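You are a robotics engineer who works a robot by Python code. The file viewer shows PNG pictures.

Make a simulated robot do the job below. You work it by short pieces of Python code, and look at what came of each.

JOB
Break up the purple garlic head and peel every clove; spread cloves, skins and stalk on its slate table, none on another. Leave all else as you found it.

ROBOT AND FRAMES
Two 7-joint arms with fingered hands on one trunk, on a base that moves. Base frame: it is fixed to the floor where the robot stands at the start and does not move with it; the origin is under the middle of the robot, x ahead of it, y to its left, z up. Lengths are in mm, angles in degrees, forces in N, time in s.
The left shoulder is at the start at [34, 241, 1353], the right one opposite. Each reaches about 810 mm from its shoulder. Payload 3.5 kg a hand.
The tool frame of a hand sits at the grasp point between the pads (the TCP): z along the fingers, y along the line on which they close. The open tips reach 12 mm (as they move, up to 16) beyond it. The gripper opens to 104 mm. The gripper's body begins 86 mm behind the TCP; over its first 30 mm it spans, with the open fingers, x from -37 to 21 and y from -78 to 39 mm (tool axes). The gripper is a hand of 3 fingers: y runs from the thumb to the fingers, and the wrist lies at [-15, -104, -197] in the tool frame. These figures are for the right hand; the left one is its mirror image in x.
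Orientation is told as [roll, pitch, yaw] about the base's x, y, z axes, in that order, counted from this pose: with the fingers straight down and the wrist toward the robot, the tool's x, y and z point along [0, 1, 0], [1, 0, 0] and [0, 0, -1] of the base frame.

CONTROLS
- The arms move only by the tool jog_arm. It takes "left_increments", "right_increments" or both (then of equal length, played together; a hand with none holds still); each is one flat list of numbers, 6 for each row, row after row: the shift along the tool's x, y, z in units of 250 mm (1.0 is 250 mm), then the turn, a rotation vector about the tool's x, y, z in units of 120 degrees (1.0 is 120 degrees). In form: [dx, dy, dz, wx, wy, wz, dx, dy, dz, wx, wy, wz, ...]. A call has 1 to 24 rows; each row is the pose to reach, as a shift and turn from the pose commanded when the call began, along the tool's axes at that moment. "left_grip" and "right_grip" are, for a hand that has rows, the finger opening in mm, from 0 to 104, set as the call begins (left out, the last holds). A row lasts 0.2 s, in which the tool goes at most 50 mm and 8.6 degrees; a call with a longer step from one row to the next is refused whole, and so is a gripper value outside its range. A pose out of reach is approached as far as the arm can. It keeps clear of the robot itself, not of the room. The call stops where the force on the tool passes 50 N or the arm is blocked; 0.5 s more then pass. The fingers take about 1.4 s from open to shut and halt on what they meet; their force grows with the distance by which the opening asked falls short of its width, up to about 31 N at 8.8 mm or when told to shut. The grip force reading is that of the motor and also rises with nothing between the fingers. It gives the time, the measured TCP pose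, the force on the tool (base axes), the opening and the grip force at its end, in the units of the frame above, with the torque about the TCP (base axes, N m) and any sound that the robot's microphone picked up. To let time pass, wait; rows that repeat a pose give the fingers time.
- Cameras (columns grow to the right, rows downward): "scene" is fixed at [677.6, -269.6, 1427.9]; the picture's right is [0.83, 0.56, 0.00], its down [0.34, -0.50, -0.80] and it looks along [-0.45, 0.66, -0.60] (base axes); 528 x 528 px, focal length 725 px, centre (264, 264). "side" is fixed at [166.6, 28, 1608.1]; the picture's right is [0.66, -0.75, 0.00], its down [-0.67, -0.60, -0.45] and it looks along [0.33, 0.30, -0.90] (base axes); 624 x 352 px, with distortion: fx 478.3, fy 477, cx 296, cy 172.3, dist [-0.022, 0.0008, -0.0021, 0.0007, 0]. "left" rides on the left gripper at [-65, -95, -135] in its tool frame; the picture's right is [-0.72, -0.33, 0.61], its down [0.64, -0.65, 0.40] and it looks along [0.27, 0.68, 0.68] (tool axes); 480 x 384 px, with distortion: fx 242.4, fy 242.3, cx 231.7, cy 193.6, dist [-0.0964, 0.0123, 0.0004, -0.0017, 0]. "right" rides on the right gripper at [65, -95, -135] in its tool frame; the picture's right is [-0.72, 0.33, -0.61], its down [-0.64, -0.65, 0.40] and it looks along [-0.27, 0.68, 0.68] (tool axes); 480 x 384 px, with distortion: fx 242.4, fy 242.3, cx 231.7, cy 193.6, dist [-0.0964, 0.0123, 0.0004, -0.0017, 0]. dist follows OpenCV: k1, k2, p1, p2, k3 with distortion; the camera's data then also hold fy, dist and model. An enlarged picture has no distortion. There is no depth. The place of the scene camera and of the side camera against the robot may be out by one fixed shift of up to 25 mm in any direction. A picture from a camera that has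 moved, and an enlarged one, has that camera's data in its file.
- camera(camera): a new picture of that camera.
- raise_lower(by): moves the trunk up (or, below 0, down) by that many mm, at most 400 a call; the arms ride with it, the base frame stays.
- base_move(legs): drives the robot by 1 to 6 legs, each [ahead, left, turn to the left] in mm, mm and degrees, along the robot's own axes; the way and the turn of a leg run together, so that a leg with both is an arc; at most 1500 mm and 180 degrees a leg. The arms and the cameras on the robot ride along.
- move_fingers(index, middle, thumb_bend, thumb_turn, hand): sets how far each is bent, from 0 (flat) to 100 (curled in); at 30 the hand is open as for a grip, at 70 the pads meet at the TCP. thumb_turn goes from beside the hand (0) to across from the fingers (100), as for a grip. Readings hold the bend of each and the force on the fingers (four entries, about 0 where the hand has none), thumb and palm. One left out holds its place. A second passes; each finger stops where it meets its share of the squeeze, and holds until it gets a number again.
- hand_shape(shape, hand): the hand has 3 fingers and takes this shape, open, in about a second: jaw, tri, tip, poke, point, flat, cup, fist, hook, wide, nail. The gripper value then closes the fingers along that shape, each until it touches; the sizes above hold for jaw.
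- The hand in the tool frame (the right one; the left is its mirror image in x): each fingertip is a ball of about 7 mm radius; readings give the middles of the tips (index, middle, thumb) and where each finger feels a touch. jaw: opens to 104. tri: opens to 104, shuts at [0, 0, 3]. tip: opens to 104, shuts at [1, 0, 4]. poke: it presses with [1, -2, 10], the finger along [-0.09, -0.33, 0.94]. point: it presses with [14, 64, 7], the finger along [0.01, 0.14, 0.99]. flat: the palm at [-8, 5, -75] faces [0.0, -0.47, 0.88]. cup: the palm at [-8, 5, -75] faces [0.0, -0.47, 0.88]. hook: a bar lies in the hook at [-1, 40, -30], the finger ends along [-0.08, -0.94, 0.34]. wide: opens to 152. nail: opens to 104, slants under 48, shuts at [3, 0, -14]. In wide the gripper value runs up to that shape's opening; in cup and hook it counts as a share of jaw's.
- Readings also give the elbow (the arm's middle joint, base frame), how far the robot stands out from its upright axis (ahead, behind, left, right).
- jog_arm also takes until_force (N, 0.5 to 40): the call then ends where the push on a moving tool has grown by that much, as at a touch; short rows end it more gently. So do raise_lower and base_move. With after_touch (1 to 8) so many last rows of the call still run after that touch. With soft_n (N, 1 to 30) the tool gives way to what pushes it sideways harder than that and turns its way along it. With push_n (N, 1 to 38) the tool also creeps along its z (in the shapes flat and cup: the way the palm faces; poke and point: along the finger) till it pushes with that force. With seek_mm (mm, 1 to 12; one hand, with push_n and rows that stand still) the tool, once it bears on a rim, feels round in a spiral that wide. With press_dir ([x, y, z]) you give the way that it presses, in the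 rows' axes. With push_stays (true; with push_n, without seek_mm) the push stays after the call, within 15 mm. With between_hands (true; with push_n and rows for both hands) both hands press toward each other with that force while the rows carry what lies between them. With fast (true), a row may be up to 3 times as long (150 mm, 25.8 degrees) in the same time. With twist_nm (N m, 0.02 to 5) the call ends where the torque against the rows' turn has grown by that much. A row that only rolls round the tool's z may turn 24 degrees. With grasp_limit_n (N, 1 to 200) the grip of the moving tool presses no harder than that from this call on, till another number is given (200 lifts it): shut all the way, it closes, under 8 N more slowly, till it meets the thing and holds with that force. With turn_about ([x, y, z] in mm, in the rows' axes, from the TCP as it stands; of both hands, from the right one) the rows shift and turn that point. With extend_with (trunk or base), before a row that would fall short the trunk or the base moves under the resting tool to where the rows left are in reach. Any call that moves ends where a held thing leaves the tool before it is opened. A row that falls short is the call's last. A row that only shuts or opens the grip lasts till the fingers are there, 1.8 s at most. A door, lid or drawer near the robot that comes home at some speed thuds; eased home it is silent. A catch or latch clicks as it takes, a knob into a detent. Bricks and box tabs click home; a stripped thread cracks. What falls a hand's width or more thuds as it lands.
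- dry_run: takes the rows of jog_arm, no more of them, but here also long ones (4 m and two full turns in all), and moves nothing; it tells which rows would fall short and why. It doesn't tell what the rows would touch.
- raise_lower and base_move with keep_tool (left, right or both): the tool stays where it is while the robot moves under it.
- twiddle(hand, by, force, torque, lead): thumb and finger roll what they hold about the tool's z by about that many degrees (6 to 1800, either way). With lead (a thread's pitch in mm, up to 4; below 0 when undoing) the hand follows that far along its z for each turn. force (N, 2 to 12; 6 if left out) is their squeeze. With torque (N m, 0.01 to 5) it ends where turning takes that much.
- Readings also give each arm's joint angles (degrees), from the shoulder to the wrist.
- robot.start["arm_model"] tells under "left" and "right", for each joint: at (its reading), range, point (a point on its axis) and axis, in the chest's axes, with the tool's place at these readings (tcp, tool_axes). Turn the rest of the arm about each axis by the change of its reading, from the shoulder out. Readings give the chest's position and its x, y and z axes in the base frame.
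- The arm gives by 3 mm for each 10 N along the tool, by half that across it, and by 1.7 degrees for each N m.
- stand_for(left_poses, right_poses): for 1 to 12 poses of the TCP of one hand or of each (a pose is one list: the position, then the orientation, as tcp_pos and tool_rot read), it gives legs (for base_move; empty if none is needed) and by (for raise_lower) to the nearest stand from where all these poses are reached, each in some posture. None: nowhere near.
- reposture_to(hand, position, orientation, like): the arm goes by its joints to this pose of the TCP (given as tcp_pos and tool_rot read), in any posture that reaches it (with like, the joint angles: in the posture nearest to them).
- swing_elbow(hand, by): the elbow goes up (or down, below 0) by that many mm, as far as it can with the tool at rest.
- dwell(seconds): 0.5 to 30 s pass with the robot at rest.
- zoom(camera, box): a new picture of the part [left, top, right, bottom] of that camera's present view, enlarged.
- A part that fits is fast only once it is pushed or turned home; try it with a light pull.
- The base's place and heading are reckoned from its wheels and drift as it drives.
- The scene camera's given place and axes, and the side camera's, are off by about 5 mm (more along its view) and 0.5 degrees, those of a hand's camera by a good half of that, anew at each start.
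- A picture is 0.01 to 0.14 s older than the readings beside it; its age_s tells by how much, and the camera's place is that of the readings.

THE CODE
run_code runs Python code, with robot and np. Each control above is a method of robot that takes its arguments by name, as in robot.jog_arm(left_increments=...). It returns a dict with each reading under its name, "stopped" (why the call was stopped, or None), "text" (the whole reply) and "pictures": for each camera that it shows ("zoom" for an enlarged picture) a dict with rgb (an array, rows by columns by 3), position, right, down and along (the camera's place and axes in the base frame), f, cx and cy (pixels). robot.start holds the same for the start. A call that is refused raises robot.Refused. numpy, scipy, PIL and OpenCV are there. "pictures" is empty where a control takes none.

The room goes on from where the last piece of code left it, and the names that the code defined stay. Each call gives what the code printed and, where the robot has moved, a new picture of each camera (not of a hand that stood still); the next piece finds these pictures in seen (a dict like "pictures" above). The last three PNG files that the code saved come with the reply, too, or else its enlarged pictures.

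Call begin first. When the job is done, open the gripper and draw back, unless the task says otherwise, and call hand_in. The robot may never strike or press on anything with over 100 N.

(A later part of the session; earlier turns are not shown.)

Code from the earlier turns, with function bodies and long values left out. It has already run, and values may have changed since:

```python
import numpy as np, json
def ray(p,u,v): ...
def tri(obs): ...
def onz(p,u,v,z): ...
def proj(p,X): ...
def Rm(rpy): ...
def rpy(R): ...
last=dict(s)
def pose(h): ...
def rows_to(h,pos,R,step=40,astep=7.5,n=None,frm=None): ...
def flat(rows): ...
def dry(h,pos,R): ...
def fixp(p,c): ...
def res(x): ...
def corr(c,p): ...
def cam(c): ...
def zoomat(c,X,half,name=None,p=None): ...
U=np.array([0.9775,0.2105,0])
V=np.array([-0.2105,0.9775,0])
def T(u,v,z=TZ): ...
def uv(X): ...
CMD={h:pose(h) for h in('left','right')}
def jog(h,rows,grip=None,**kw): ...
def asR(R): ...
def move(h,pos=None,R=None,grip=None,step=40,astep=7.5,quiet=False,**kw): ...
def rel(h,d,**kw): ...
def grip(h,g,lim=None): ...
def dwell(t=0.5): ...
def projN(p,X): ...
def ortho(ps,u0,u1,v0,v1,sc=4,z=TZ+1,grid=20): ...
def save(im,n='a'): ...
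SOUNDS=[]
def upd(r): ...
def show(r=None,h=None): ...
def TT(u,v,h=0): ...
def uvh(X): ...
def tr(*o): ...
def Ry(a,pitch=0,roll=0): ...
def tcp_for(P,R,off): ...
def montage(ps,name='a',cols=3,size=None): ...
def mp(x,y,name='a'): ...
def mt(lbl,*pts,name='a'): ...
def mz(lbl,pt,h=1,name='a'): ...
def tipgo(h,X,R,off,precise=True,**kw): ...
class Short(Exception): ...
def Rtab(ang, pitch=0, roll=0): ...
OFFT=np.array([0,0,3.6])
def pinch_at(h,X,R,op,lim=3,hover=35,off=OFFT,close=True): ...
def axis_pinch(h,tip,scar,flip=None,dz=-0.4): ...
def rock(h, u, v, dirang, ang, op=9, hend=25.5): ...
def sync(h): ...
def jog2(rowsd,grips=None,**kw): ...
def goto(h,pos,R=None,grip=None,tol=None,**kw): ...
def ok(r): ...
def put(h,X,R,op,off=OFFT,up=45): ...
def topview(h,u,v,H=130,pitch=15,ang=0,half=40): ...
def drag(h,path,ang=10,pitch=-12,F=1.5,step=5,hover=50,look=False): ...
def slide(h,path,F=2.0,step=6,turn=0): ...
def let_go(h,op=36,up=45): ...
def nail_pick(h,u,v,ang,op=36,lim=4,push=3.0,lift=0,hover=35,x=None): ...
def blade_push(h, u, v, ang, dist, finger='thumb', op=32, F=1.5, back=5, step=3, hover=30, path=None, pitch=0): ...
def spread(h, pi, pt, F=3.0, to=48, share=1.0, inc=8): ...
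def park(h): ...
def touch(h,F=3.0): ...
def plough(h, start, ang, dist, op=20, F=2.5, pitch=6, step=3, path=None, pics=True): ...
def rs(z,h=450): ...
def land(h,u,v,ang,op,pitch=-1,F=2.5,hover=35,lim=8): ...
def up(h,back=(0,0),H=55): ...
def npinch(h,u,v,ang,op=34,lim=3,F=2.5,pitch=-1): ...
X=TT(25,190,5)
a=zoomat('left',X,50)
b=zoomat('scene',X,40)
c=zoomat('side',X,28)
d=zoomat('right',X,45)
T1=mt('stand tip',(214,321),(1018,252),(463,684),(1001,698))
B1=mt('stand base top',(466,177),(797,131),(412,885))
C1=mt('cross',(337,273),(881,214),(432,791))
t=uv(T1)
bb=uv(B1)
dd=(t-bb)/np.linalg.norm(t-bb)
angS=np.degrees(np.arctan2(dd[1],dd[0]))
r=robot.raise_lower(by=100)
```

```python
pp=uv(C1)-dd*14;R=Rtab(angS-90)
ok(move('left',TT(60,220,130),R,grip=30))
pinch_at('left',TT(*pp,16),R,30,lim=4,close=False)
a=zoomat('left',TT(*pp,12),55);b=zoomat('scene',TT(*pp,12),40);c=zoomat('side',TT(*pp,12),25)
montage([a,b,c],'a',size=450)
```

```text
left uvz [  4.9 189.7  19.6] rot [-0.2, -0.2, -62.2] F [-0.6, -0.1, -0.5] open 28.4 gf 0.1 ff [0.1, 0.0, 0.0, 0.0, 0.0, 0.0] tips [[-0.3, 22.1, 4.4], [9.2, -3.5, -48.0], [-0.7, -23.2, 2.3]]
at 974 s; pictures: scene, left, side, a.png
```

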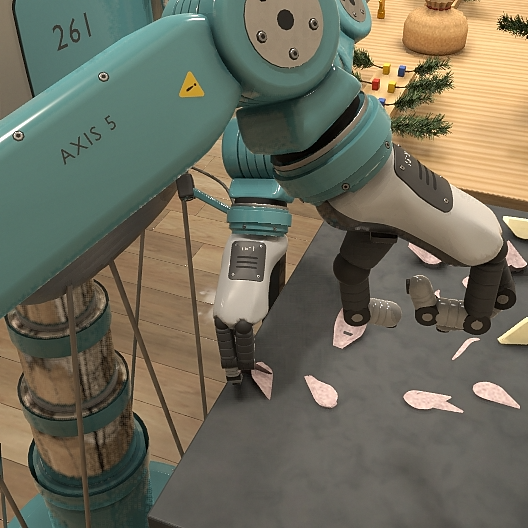

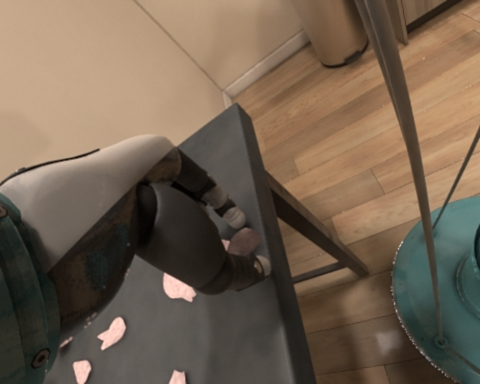

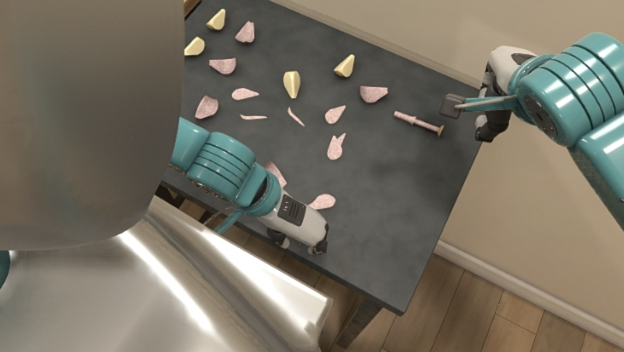

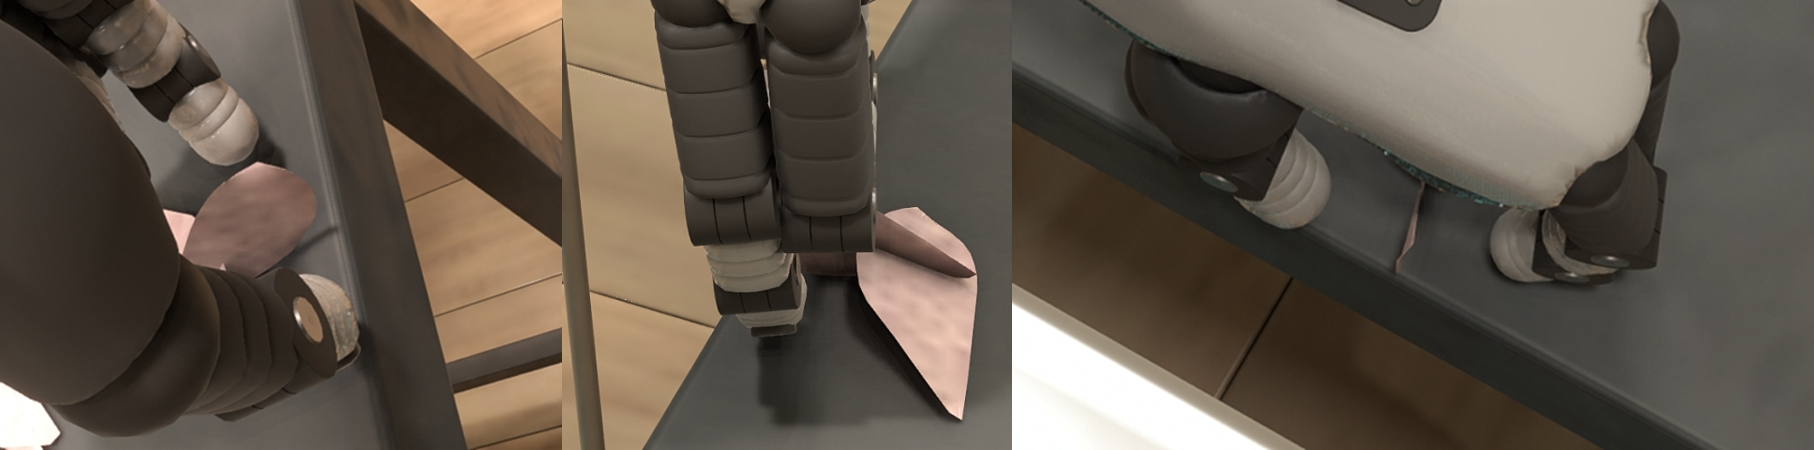

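```python
pp2=pp+dd*2+np.array([-dd[1],dd[0]])*1.5
ok(move('left',tcp_for(TT(*pp2,16),R,OFFT),R,step=3))
grip('left',0,5);dwell(0.7);show(h='left')
rel('left',U*25+[0,0,2],step=3)
a=zoomat('scene',pose('left')[0],45)
rel('left',U*15+[0,0,25],step=4);show(h='left')
b=zoomat('scene',pose('left')[0],45)
montage([a,b],'a',size=500)
```

```text
left uvz [  8.8 192.1  19.3] rot [-0.2, -0.2, -62.2] F [-0.3, -0.5, 0.1] open 0.0 gf 5.2 ff [7.8, 0.1, 0.0, 0.0, 7.7, 0.0] tips [[-1.6, 3.9, 3.8], [9.4, -3.0, -54.7], [0.7, -6.1, 4.0]]
left uvz [ 47.5 190.8  47.7] rot [-0.3, -0.2, -62.2] F [0.0, -0.4, 0.1] open 0.0 gf 5.4 ff [7.5, 0.0, 0.0, 0.0, 7.4, 0.0] tips [[-2.0, 4.3, 3.5], [8.7, -2.6, -58.2], [1.0, -4.8, 4.4]]
at 981 s; pictures: scene, left, side, a.png
```

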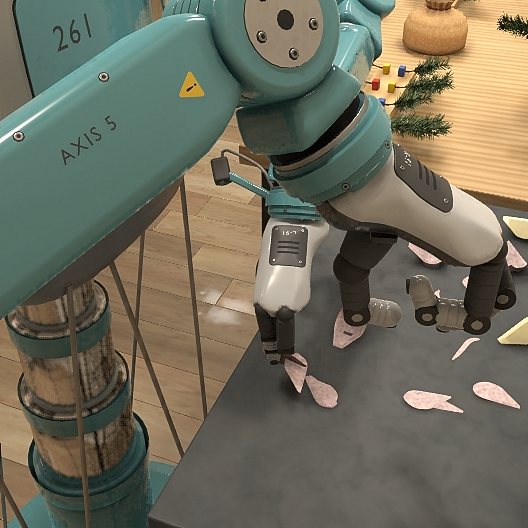

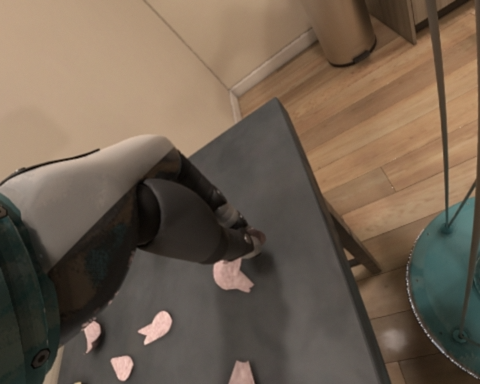

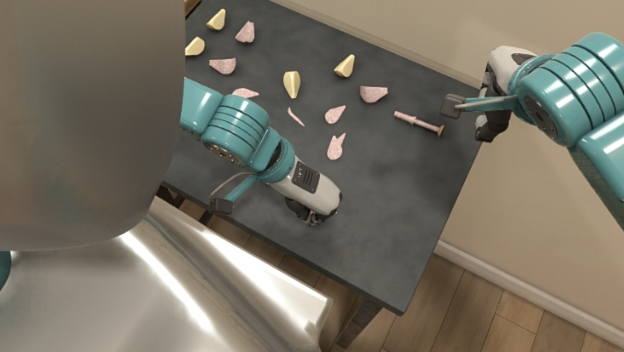

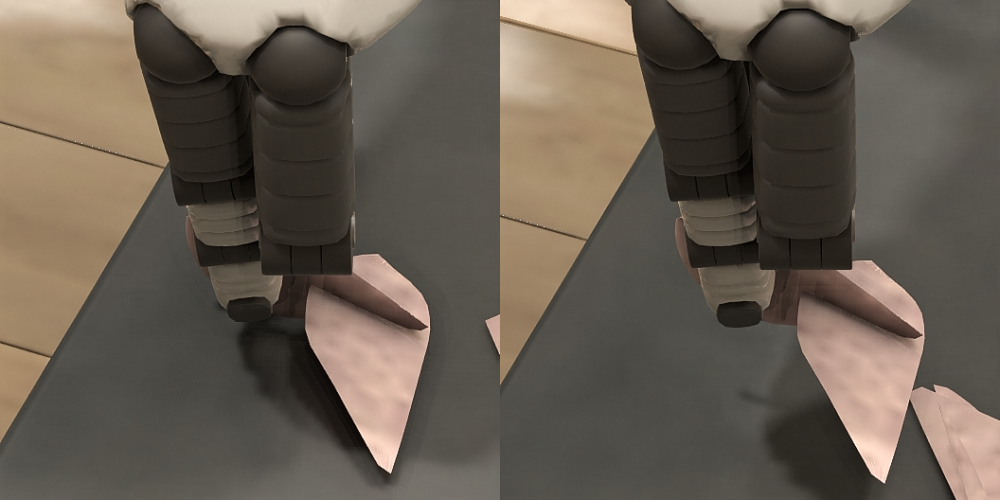

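```python
ok(move('left',TT(165,275,55),Rtab(-40),step=15,astep=5))
ok(move('left',TT(165,275,50),Rtab(8),step=15,astep=5))
put('left',TT(165,275,16),Rtab(8),26,up=50)
park('left')
X=TT(165,290,8)
ok(move('right',TT(215,190,120),Rtab(30)))
a=zoomat('right',X,45);b=zoomat('scene',X,40);c=zoomat('side',X,25)
montage([a,b,c],'a',size=480)
for ro in (45,55): print(dry('right',TT(190,270,60),Rtab(10,0,ro))[:200])
for pi in (-45,-60): print(dry('left',TT(195,310,80),Rtab(-80,pi))[:200])
```

```text
every row is in reach
right fingertips at the last pose, as now bent (base frame): [[527.0, 278.0, 929.0], [520.0, 241.0, 945.0], [495.0, 264.0, 930.0]]
every row is in reach
right fingertips at the last pose, as now bent (base frame): [[528.0, 277.0, 927.0], [521.0, 237.0, 938.0], [496.0, 262.0, 928.0]]
every row is in reach
left fingertips at the last pose, as now bent (base frame): [[514.0, 303.0, 955.0], [502.0, 356.0, 974.0], [502.0, 331.0, 926.0]]
every row is in reach
left fingertips at the last pose, as now bent (base frame): [[512.0, 306.0, 959.0], [499.0, 362.0, 963.0], [504.0, 326.0, 924.0]]
at 997 s; pictures: scene, right, left, side, a.png
```

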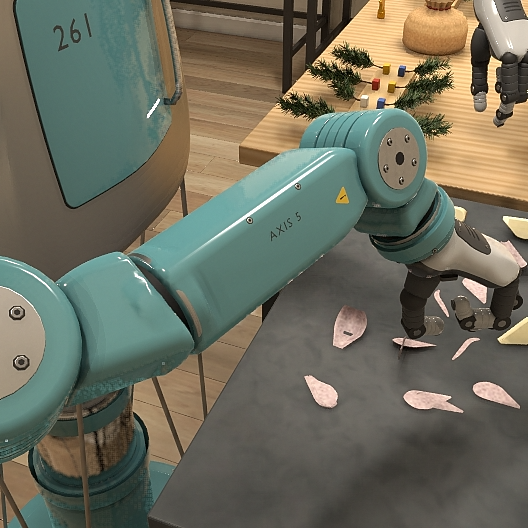

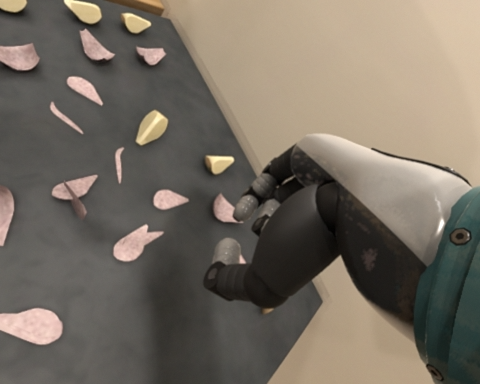

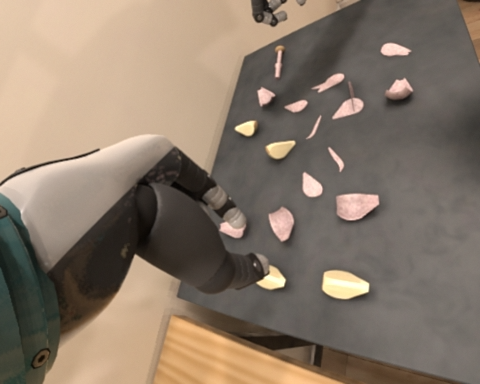

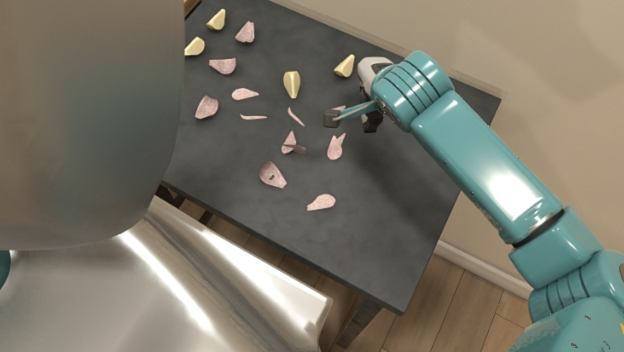

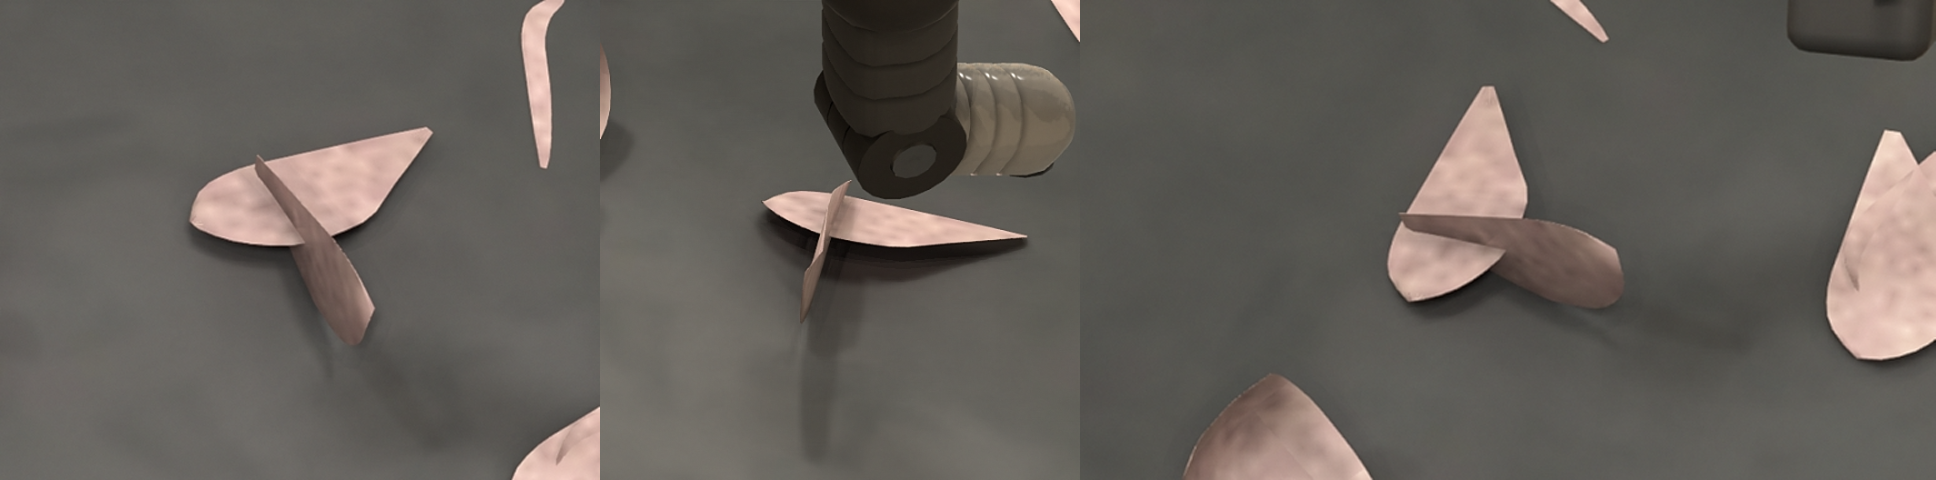

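```python
T1=mt('stand tip',(258,156),(851,181),(1400,213))
B1=mt('stand base top',(374,309),(806,272),(1616,251))
T2=mt('flat tip',(430,130),(1027,237),(1488,87))
B3=mt('flat base',(191,220),(763,203),(1412,301))
C1=mt('cross',(831,235),(1505,249))
K1=mt('flat corner',(376,213),(912,246),(1527,190))
t=uv(T1);bb=uv(B1);dd=(t-bb)/np.linalg.norm(t-bb);angS=np.degrees(np.arctan2(dd[1],dd[0]));print(angS)
nF=np.cross(T2-B3,C1-B3);nF/=np.linalg.norm(nF);print('nF',nF@U,nF@V,nF[2])
upd(robot.hand_shape(shape='tip',hand='right'))
pp=uv(C1)-dd*11;RA=Rtab(angS-90,0,-10)
pinch_at('right',TT(*pp,15.5),RA,28,lim=4,close=False)
a=zoomat('right',TT(*pp,12),55);b=zoomat('scene',TT(*pp,12),40);c=zoomat('left',TT(*pp,12),35)
montage([a,b,c],'a',size=480)
```

```text
stand tip [162.5 311.8   3.8] [0.1, 0.2, 0.1]
stand base top [164.6 267.3  22.2] [1.5, 2.9, 1.5]
flat tip [196.4 312.2   0.7] [0.2, 0.1, 0.1]
flat base [148.1 301.2   2.3] [0.5, 0.2, 0.3]
cross [162.9 289.4   9.4] [0.1, 0.1]
flat corner [177.  292.7   8.2] [0.0, 0.7, 0.7]
92.7428829540102
nF 0.07090409297116601 -0.443511980058004 -0.8934386989866951
right uvz [162.6 280.5  20.3] rot [-10.0, 0.2, 14.9] F [1.0, -0.1, 0.0] open 27.7 gf 0.1 ff [0.0, 0.0, 0.0, 0.1, 0.0, 0.1] tips [[-0.2, 20.9, 2.9], [-8.8, -4.1, -47.0], [-0.1, -21.6, 2.5]]
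at 1001 s; pictures: scene, right, side, a.png
```

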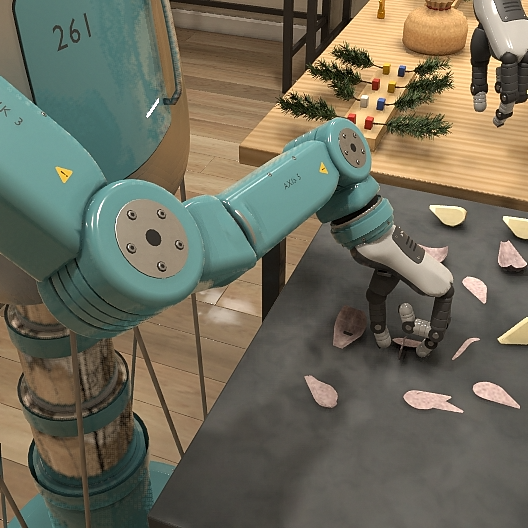

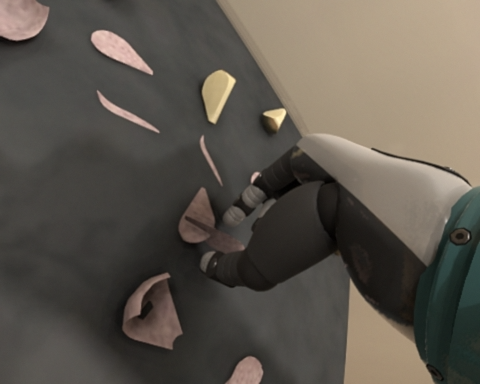

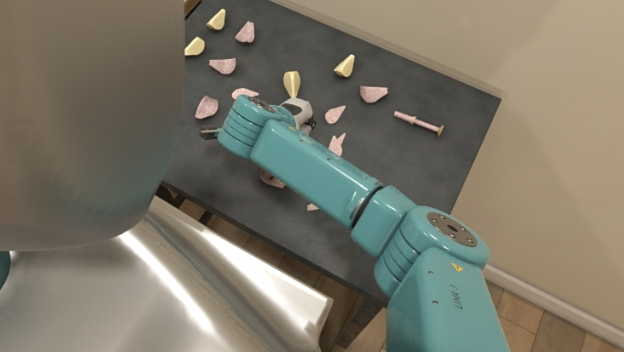

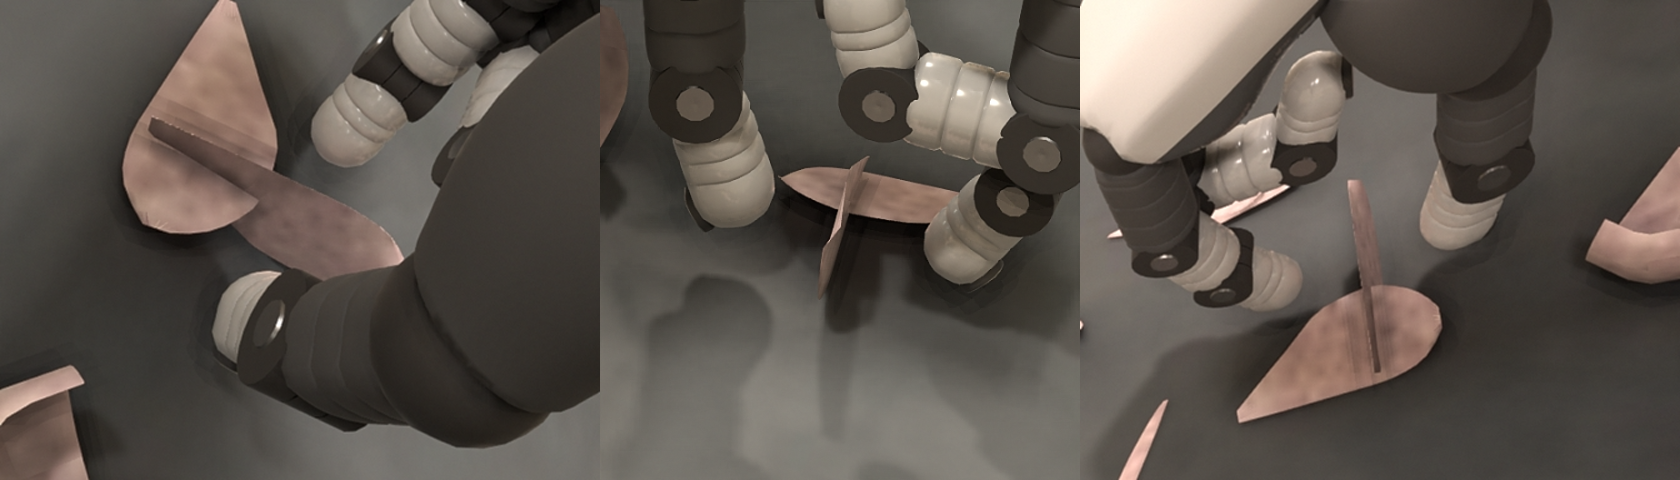

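```python
grip('right',0,6);dwell(0.7);show(h='right')
pA0,RA0=CMD['right'][0].copy(),CMD['right'][1].copy()
loc={k:RA0.T@(v-pA0) for k,v in dict(T1=T1,T2=T2,B3=B3,C1=C1,K1=K1).items()}
rel('right',[0,0,25],step=5)
RA=Rtab(8,0,48)
ok(move('right',TT(200,270,60),RA,step=12,astep=5));show(h='right')
def asm():
    p,R=CMD['right'];return {k:p+R@v for k,v in loc.items()}
A=asm()
for k,v in A.items(): print(k,uvh(v).round(1))
X=A['C1']
ok(move('left',TT(215,430,150),Rtab(-80,-35)))
a=zoomat('right',X,55);b=zoomat('scene',X,40);c=zoomat('left',X,40);d=zoomat('side',X,25)
montage([a,b,c,d],'a',cols=2,size=520)
```

```text
right uvz [162.6 280.5  20.5] rot [-10.0, 0.1, 14.9] F [-0.3, -0.4, 0.5] open 0.1 gf 5.9 ff [5.2, 0.0, 0.1, 0.1, 5.2, 0.0] tips [[3.1, 2.4, 3.8], [-8.9, -4.2, -54.4], [0.1, -9.0, 4.0]]
right uvz [199.9 270.5  61.6] rot [48.3, -0.1, 20.1] F [0.0, 0.0, -0.2] open 0.1 gf 5.7 ff [7.0, 0.1, 0.1, 0.0, 7.0, 0.1] tips [[1.7, 0.9, 2.9], [-9.2, -3.2, -57.3], [0.1, -9.0, 4.0]]
T1 [196.6 300.2  79.6]
T2 [229.9 306.9  77. ]
B3 [182.4 294.2  70.5]
C1 [198.2 283.7  63.6]
K1 [212.  288.1  65.2]
at 1010 s; pictures: scene, right, left, side, a.png
```

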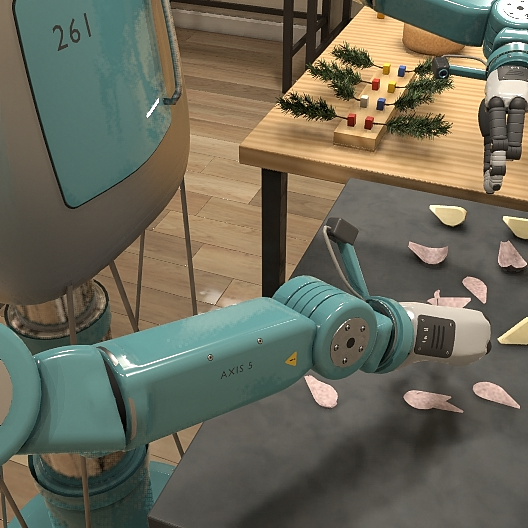

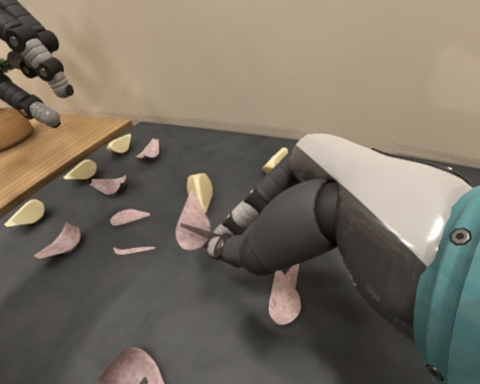

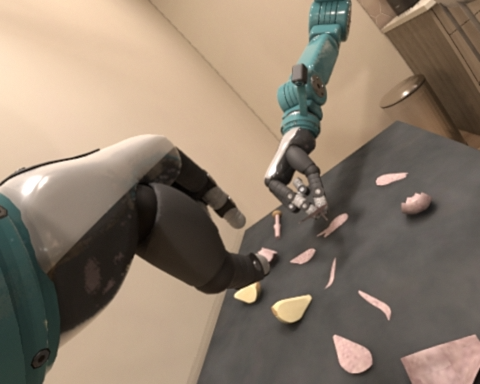

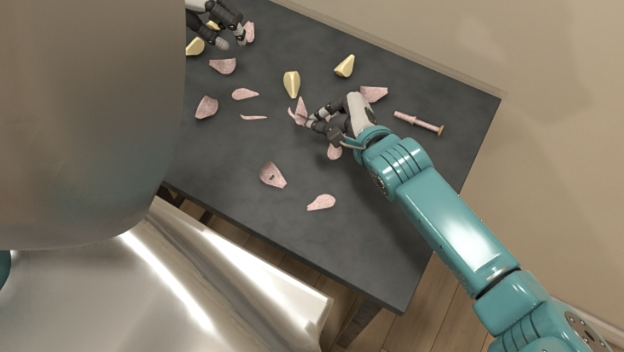

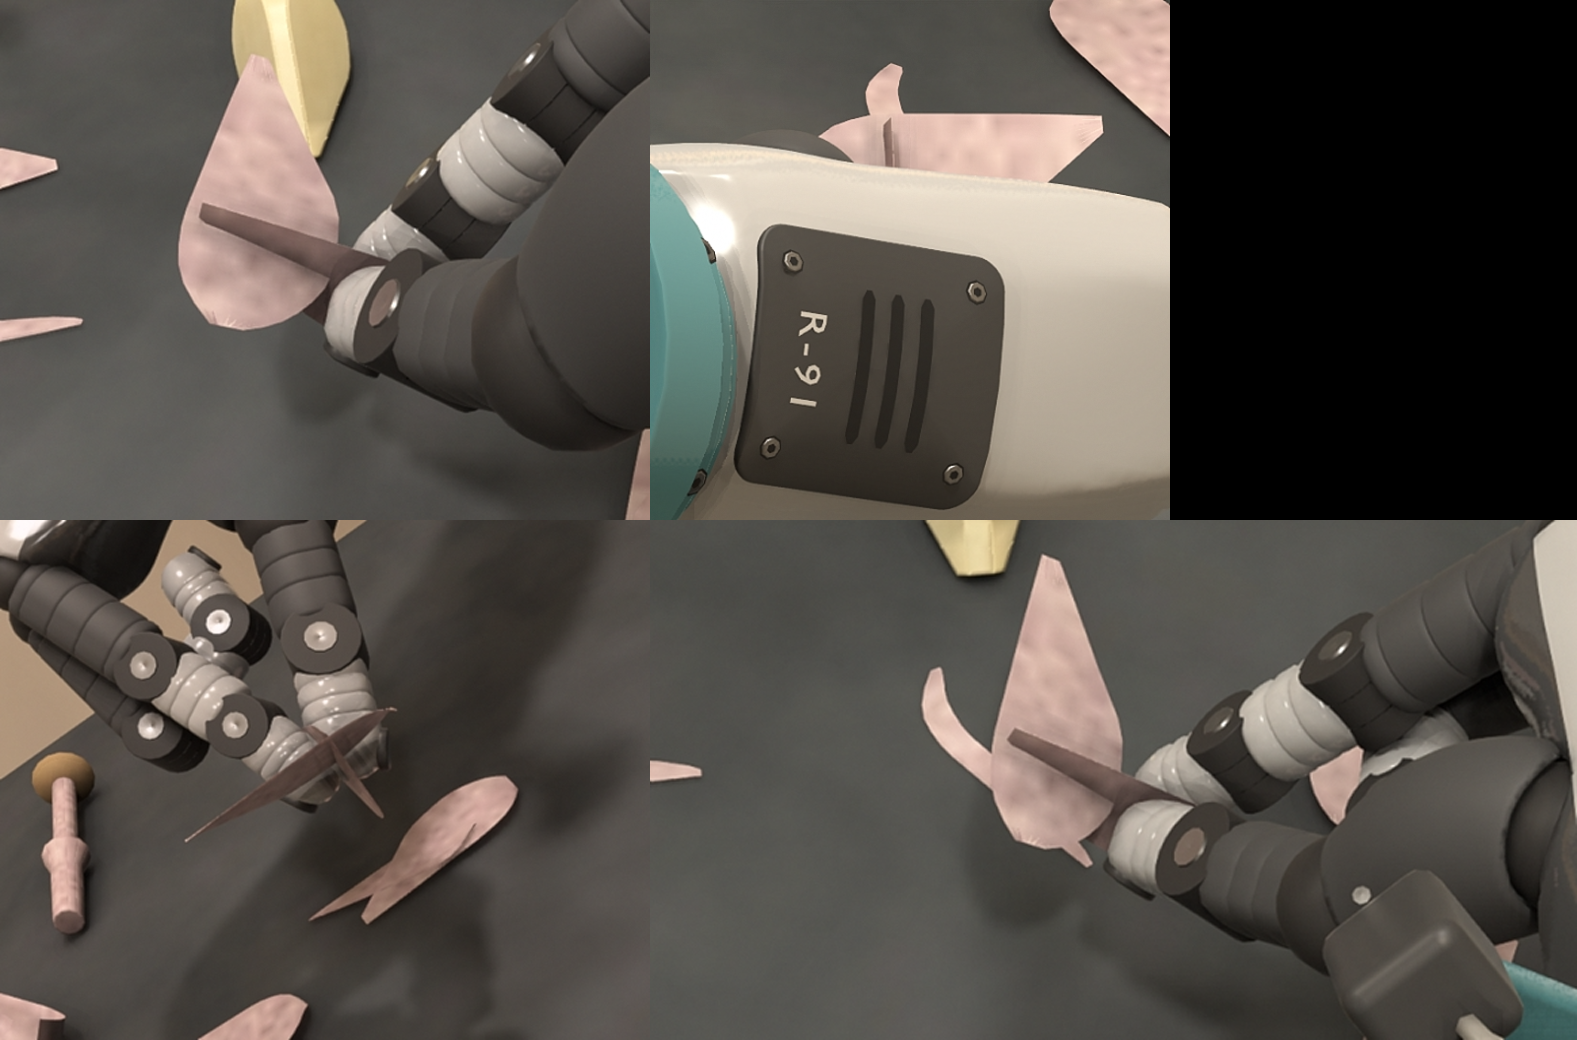

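```python
T1=mt('stand tip',(203,207),(889,119),(1012,733))
T2=mt('flat tip',(259,56),(1102,125),(187,840),(1050,558))
B3=mt('flat base',(213,324),(394,709),(1015,838))
C1=mt('cross',(330,277),(1112,802))
K1=mt('flat corner',(337,212),(1120,718))
pA0,RA0=CMD['right'][0].copy(),CMD['right'][1].copy()
loc={k:RA0.T@(v-pA0) for k,v in dict(T1=T1,T2=T2,B3=B3,C1=C1,K1=K1).items()}
print(last['left_elbow'] if 'left_elbow' in last else [k for k in last if 'elbow' in k])
def frames():
    A=asm()
    nF=np.cross(A['T2']-A['B3'],(A['C1']+A['K1'])/2-A['B3']);nF/=np.linalg.norm(nF);nF*=np.sign(nF[2])
    e1=A['C1']-A['T1'];e1-=nF*(e1@nF);e1/=np.linalg.norm(e1)
    xs=np.cross(nF,e1)
    return A,nF,e1,xs
A,nF,e1,xs=frames()
f=lambda d:np.round([d@U,d@V,d[2]],2)
print(f(nF),f(e1),f(xs))
RB=np.c_[xs,nF,e1]
PF=A['C1']-e1*13+xs*10.5;print(uvh(PF))
print(dry('left',tcp_for(PF-e1*40+[0,0,30],RB,OFFT),RB))
```

```text
stand tip [189.4 297.9  78.6] [0.5, 0.4, 0.2]
flat tip [221.2 308.8  79.2] [0.3, 0.8, 1.3, 0.4]
flat base [176.8 290.1  69.3] [0.6, 0.5, 0.7]
cross [196.4 283.2  59.9] [0.0, 0.0]
flat corner [211.7 290.8  57.4] [1.0, 1.0]
[162.9, 624.2, 1167.2]
[ 0.17 -0.74  0.65] [ 0.28 -0.59 -0.75] [0.94 0.31 0.11]
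[202.66 294.14  70.8 ]
every row is in reach
left fingertips at the last pose, as now bent (base frame): [[508.0, 310.0, 1002.0], [487.0, 358.0, 1025.0], [494.0, 339.0, 975.0]]
at 1010 s; pictures: scene, side
```

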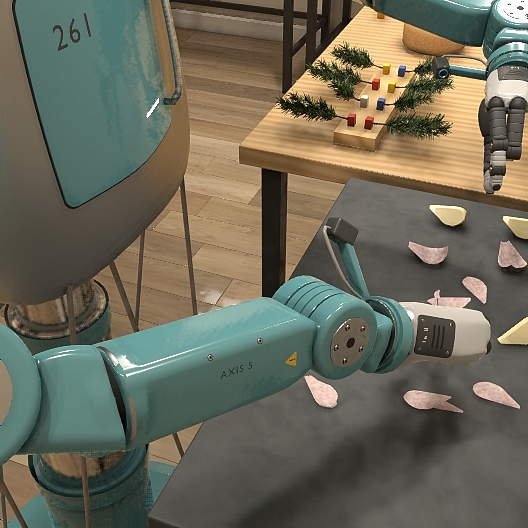

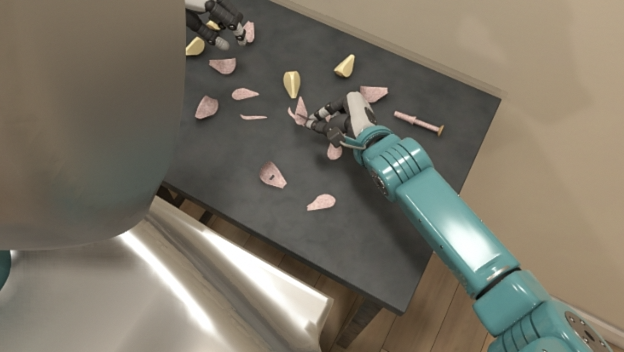

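```python
ok(move('left',tcp_for(PF-e1*60,RB,OFFT),RB,grip=24,step=25,astep=6));print(last['left_elbow'])
goto('left',tcp_for(PF-e1*25,RB,OFFT),RB,step=8);show(h='left')
a=zoomat('right',PF,55);c=zoomat('left',PF,50)
r=move('left',tcp_for(PF,RB,OFFT),RB,step=3,until_force=3);show(h='left');show(h='right');print(last['left_elbow'])
b=zoomat('right',PF,55);d=zoomat('left',PF,50)
montage([a,b,c,d],'a',cols=2,size=520)
```

```text
[129.3, 596.2, 1123.7]
left uvz [193.1 310.1  92.3] rot [8.3, -40.3, -65.3] F [0.2, 0.2, 0.1] open 25.3 gf 0.1 ff [0.0, 0.1, 0.1, 0.1, 0.1, 0.1] tips [[0.0, 19.4, 4.4], [9.2, -3.9, -46.8], [0.5, -19.6, 3.0]]
left uvz [201.9 296.7  73.4] rot [8.3, -40.3, -64.9] F [-0.9, -1.0, 0.1] open 25.3 gf 0.1 ff [0.0, 0.0, 0.0, 0.0, 0.0, 0.1] tips [[0.0, 19.4, 4.4], [9.2, -3.9, -46.8], [0.5, -19.6, 3.0]]
right uvz [199.9 270.4  61.5] rot [48.2, -0.1, 20.1] F [-0.1, 1.3, -0.3] open 0.1 gf 6.3 ff [5.9, 0.0, 0.0, 0.0, 6.0, 0.0] tips [[1.8, 1.7, 4.1], [-9.2, -3.2, -57.3], [0.0, -8.7, 3.1]]
[154.1, 554.9, 1099.4]
at 1015 s; pictures: scene, left, side, a.png
```

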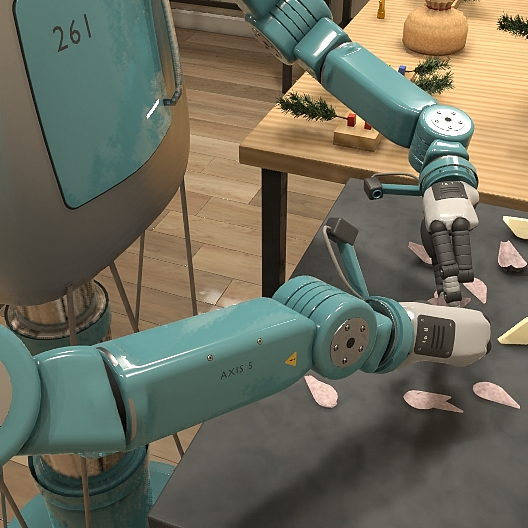

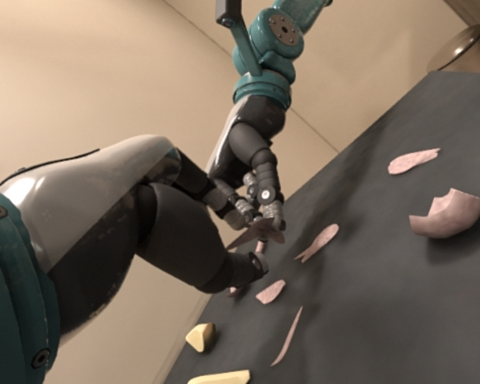

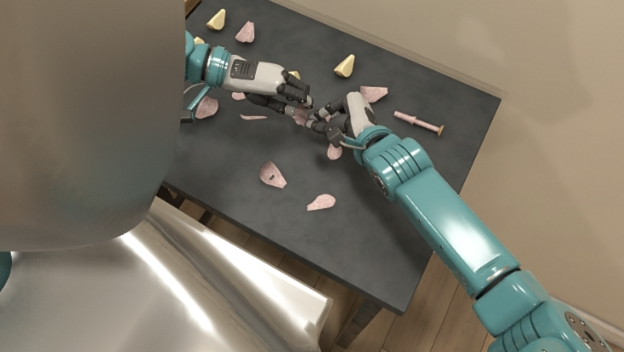

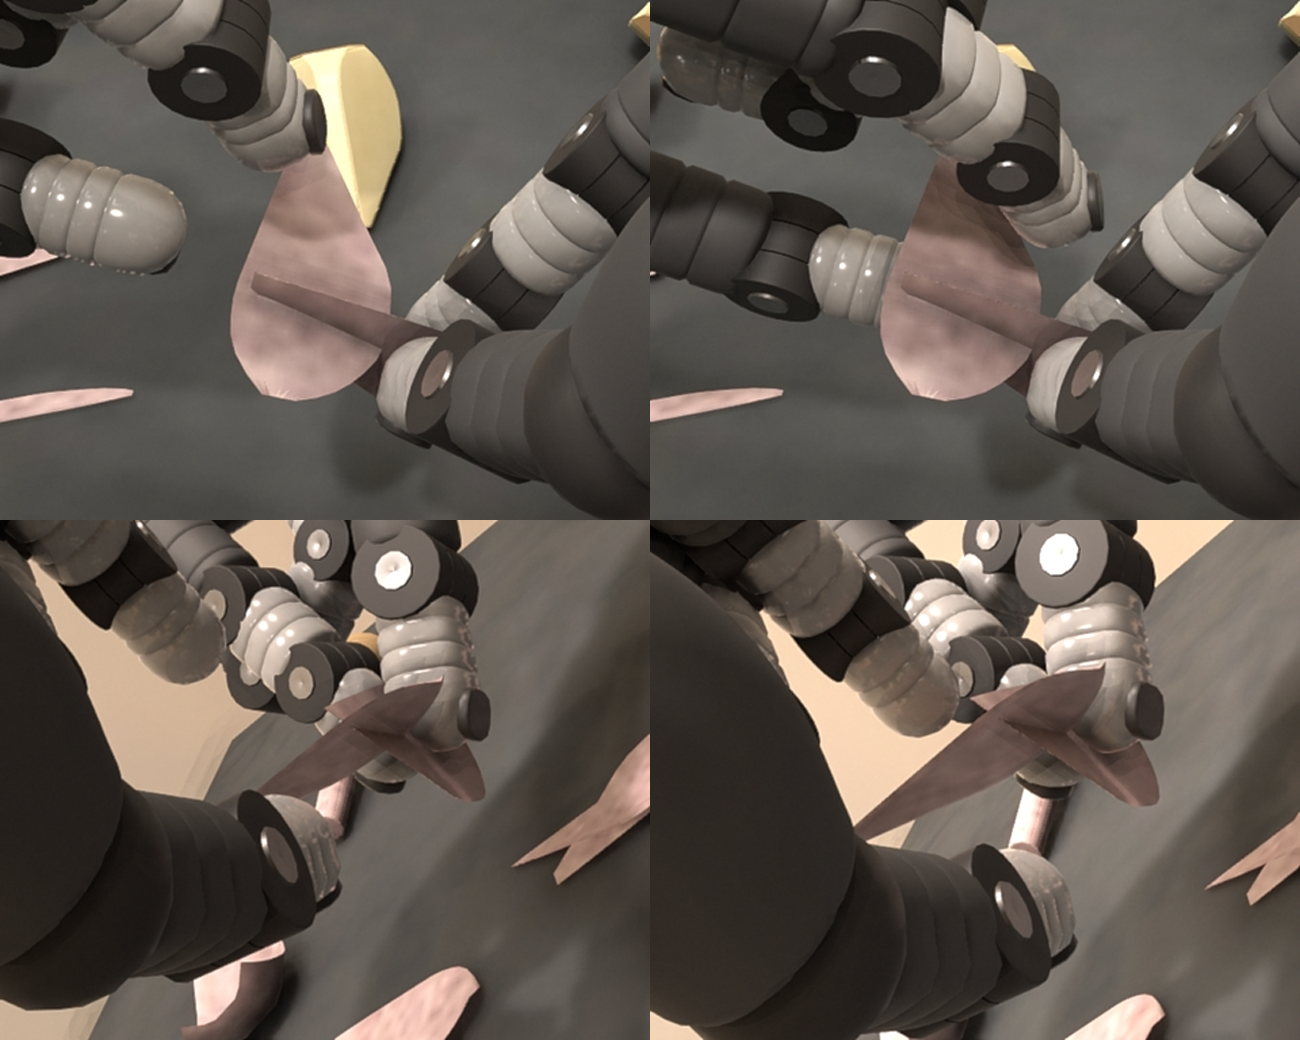

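```python
rel('left',nF*1.5+e1*0.5,step=2)
grip('left',0,8);dwell(0.7);show(h='left');show(h='right')
grip('right',0,9);dwell(0.5);show(h='right')
ims=[zoomat('right',PF,55)]
for k in range(3):
    r=rel('left',-e1*2.5,step=0.7);dwell(0.5)
    print(k,'pull',np.dot(last['left_wrist_force'],e1).round(1),np.dot(last['right_wrist_force'],e1).round(1),last['left_finger forces'],last['right_finger forces'])
    ims.append(zoomat('right',PF,55))
montage(ims,'a',cols=2,size=520)
```

```text
left uvz [202.4 294.7  73.2] rot [8.3, -40.3, -64.9] F [0.3, 0.4, 0.5] open 0.2 gf 8.2 ff [6.6, 0.0, 0.0, 0.1, 6.2, 0.1] tips [[-3.4, 3.9, 3.9], [9.0, -3.7, -54.3], [-1.2, -5.6, 2.8]]
right uvz [199.7 270.7  61.4] rot [48.3, -0.1, 20.1] F [-0.6, 0.5, 0.0] open 0.1 gf 5.8 ff [5.9, 0.0, 0.0, 0.0, 6.3, 0.0] tips [[1.8, 1.7, 4.1], [-9.2, -3.2, -57.3], [0.0, -8.7, 3.1]]
right uvz [199.8 270.6  61.4] rot [48.2, -0.1, 20.1] F [-0.7, -1.1, -0.4] open 0.1 gf 9.3 ff [7.7, 0.1, 0.0, 0.0, 8.1, 0.1] tips [[1.8, 1.7, 4.1], [-9.2, -3.2, -57.3], [-0.1, -8.4, 1.2]]
0 pull 1.5 -1.2 [6.7, 0.0, 0.1, 0.1, 5.8, 0.1] [8.1, 0.1, 0.0, 0.0, 8.3, 0.0]
1 pull 3.3 -3.4 [6.5, 0.1, 0.0, 0.0, 5.5, 0.1] [8.5, 0.0, 0.0, 0.1, 8.3, 0.1]
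2 pull 3.9 -4.3 [6.4, 0.0, 0.0, 0.1, 5.2, 0.0] [9.0, 0.1, 0.0, 0.0, 8.2, 0.1]
at 1024 s; pictures: scene, left, side, a.png
```

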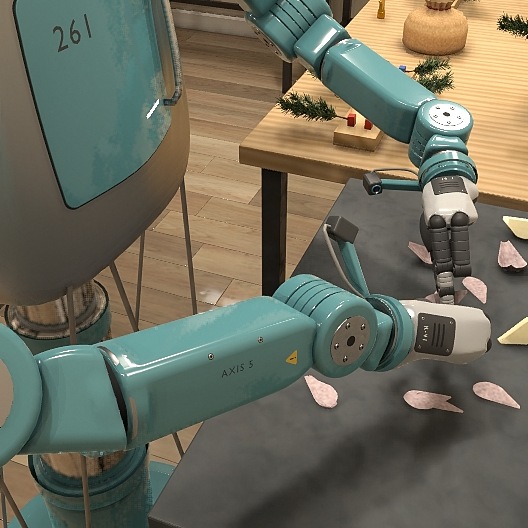

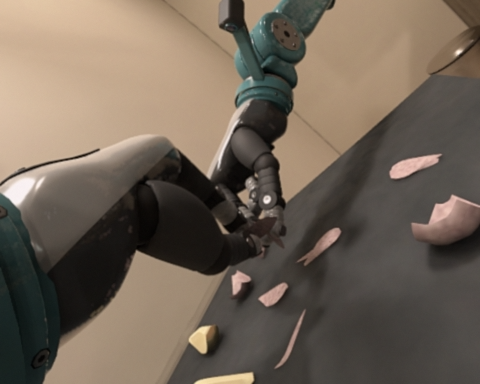

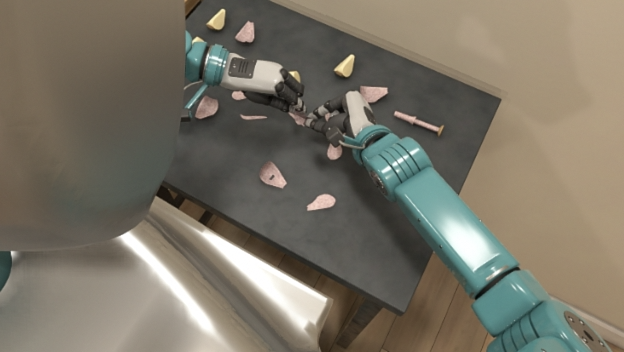

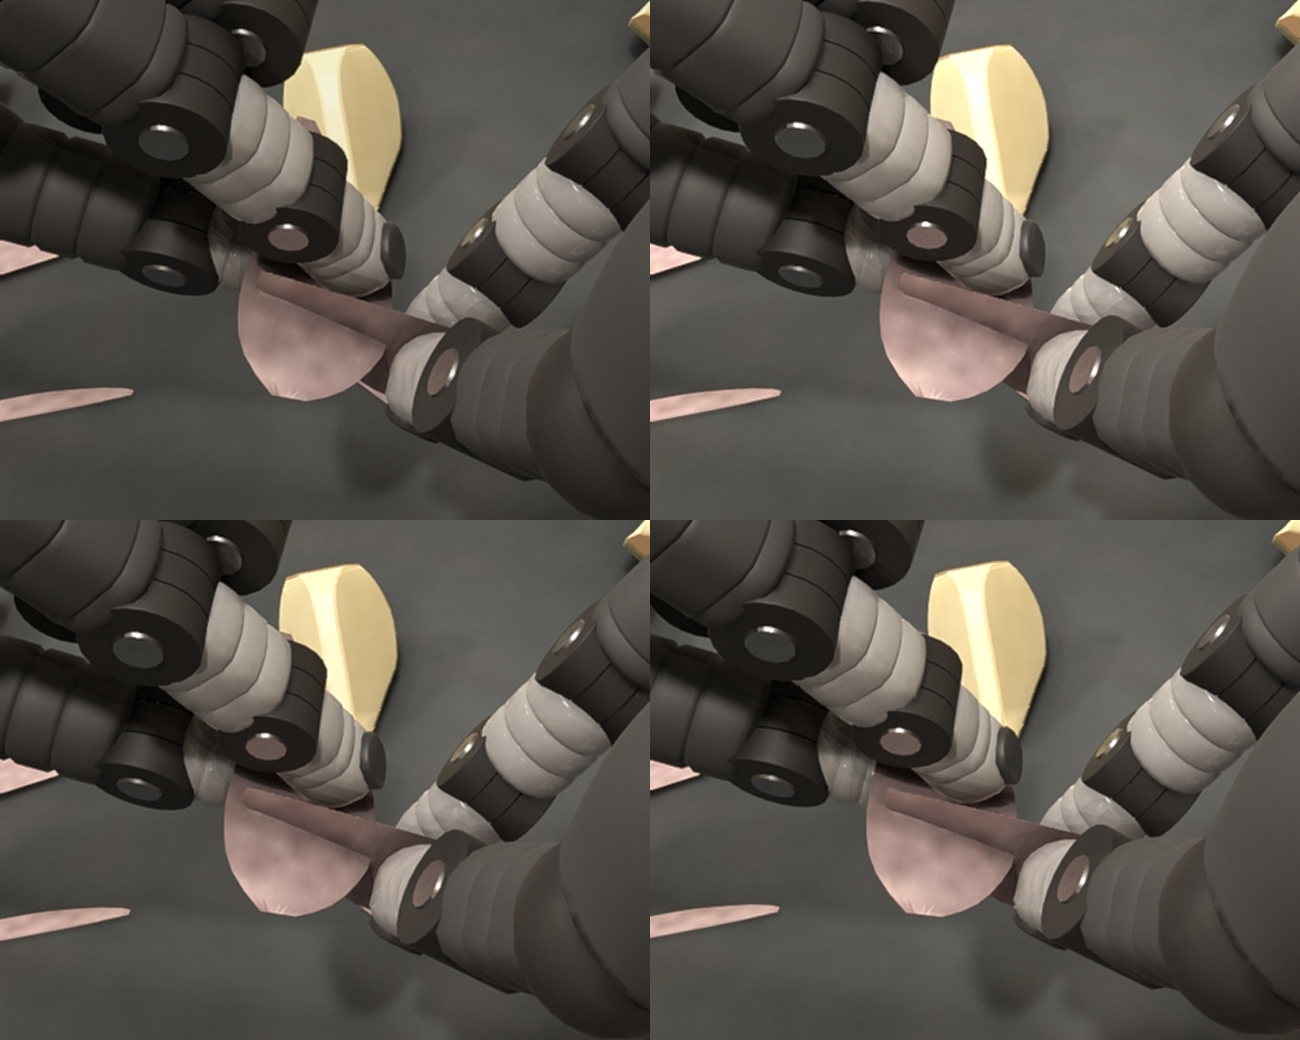

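```python
jog2({'left':[np.zeros(6)]*2,'right':[np.zeros(6)]*2},{'left':0,'right':0},grasp_limit_n=16);dwell(0.5);show(h='left');show(h='right')
ims=[zoomat('right',PF,55)]
for k in range(3):
    r=rel('left',-e1*2.5,step=0.7);dwell(0.5)
    print(k,'pull',np.dot(last['left_wrist_force'],e1).round(1),np.dot(last['right_wrist_force'],e1).round(1),last['left_finger forces'],last['right_finger forces'])
    ims.append(zoomat('right',PF,55))
show(h='left');show(h='right')
montage(ims,'a',cols=2,size=520)
```

```text
left uvz [199.5 297.9  76.7] rot [8.2, -40.3, -64.8] F [1.4, -3.6, -3.3] open 0.2 gf 15.9 ff [14.7, 0.0, 0.0, 0.0, 12.8, 0.0] tips [[-2.8, 2.6, 4.1], [9.1, -2.6, -59.8], [-2.6, -5.7, 3.6]]
right uvz [199.1 270.9  63.1] rot [48.5, -0.2, 20.1] F [-0.8, 4.0, 2.9] open 0.1 gf 16.1 ff [17.4, 0.0, 0.0, 0.0, 15.5, 0.0] tips [[1.6, 0.4, 3.3], [-9.2, -3.2, -57.3], [1.2, -8.2, 3.7]]
0 pull 5.8 -4.9 [14.1, 0.0, 0.1, 0.0, 12.5, 0.0] [18.6, 0.0, 0.1, 0.0, 16.5, 0.1]
1 pull 7.9 -8.0 [14.8, 0.0, 0.0, 0.0, 12.7, 0.0] [19.1, 0.0, 0.0, 0.1, 16.5, 0.1]
2 pull 8.6 -9.1 [14.9, 0.0, 0.0, 0.0, 12.5, 0.0] [19.3, 0.1, 0.0, 0.1, 16.6, 0.0]
left uvz [198.3 302.1  82.4] rot [8.2, -40.2, -64.8] F [2.9, -7.1, -5.0] open 0.2 gf 15.8 ff [14.9, 0.0, 0.0, 0.0, 12.5, 0.0] tips [[-2.6, 4.5, 4.0], [9.1, -2.6, -59.8], [-1.1, -4.8, 2.3]]
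right uvz [199.2 273.   65. ] rot [48.8, -0.3, 20.2] F [-3.0, 7.5, 5.3] open 0.1 gf 16.0 ff [19.3, 0.1, 0.0, 0.1, 16.6, 0.0] tips [[3.2, 1.3, 3.2], [-9.2, -3.2, -57.3], [1.2, -8.2, 3.7]]
at 1030 s; pictures: scene, left, side, a.png
```

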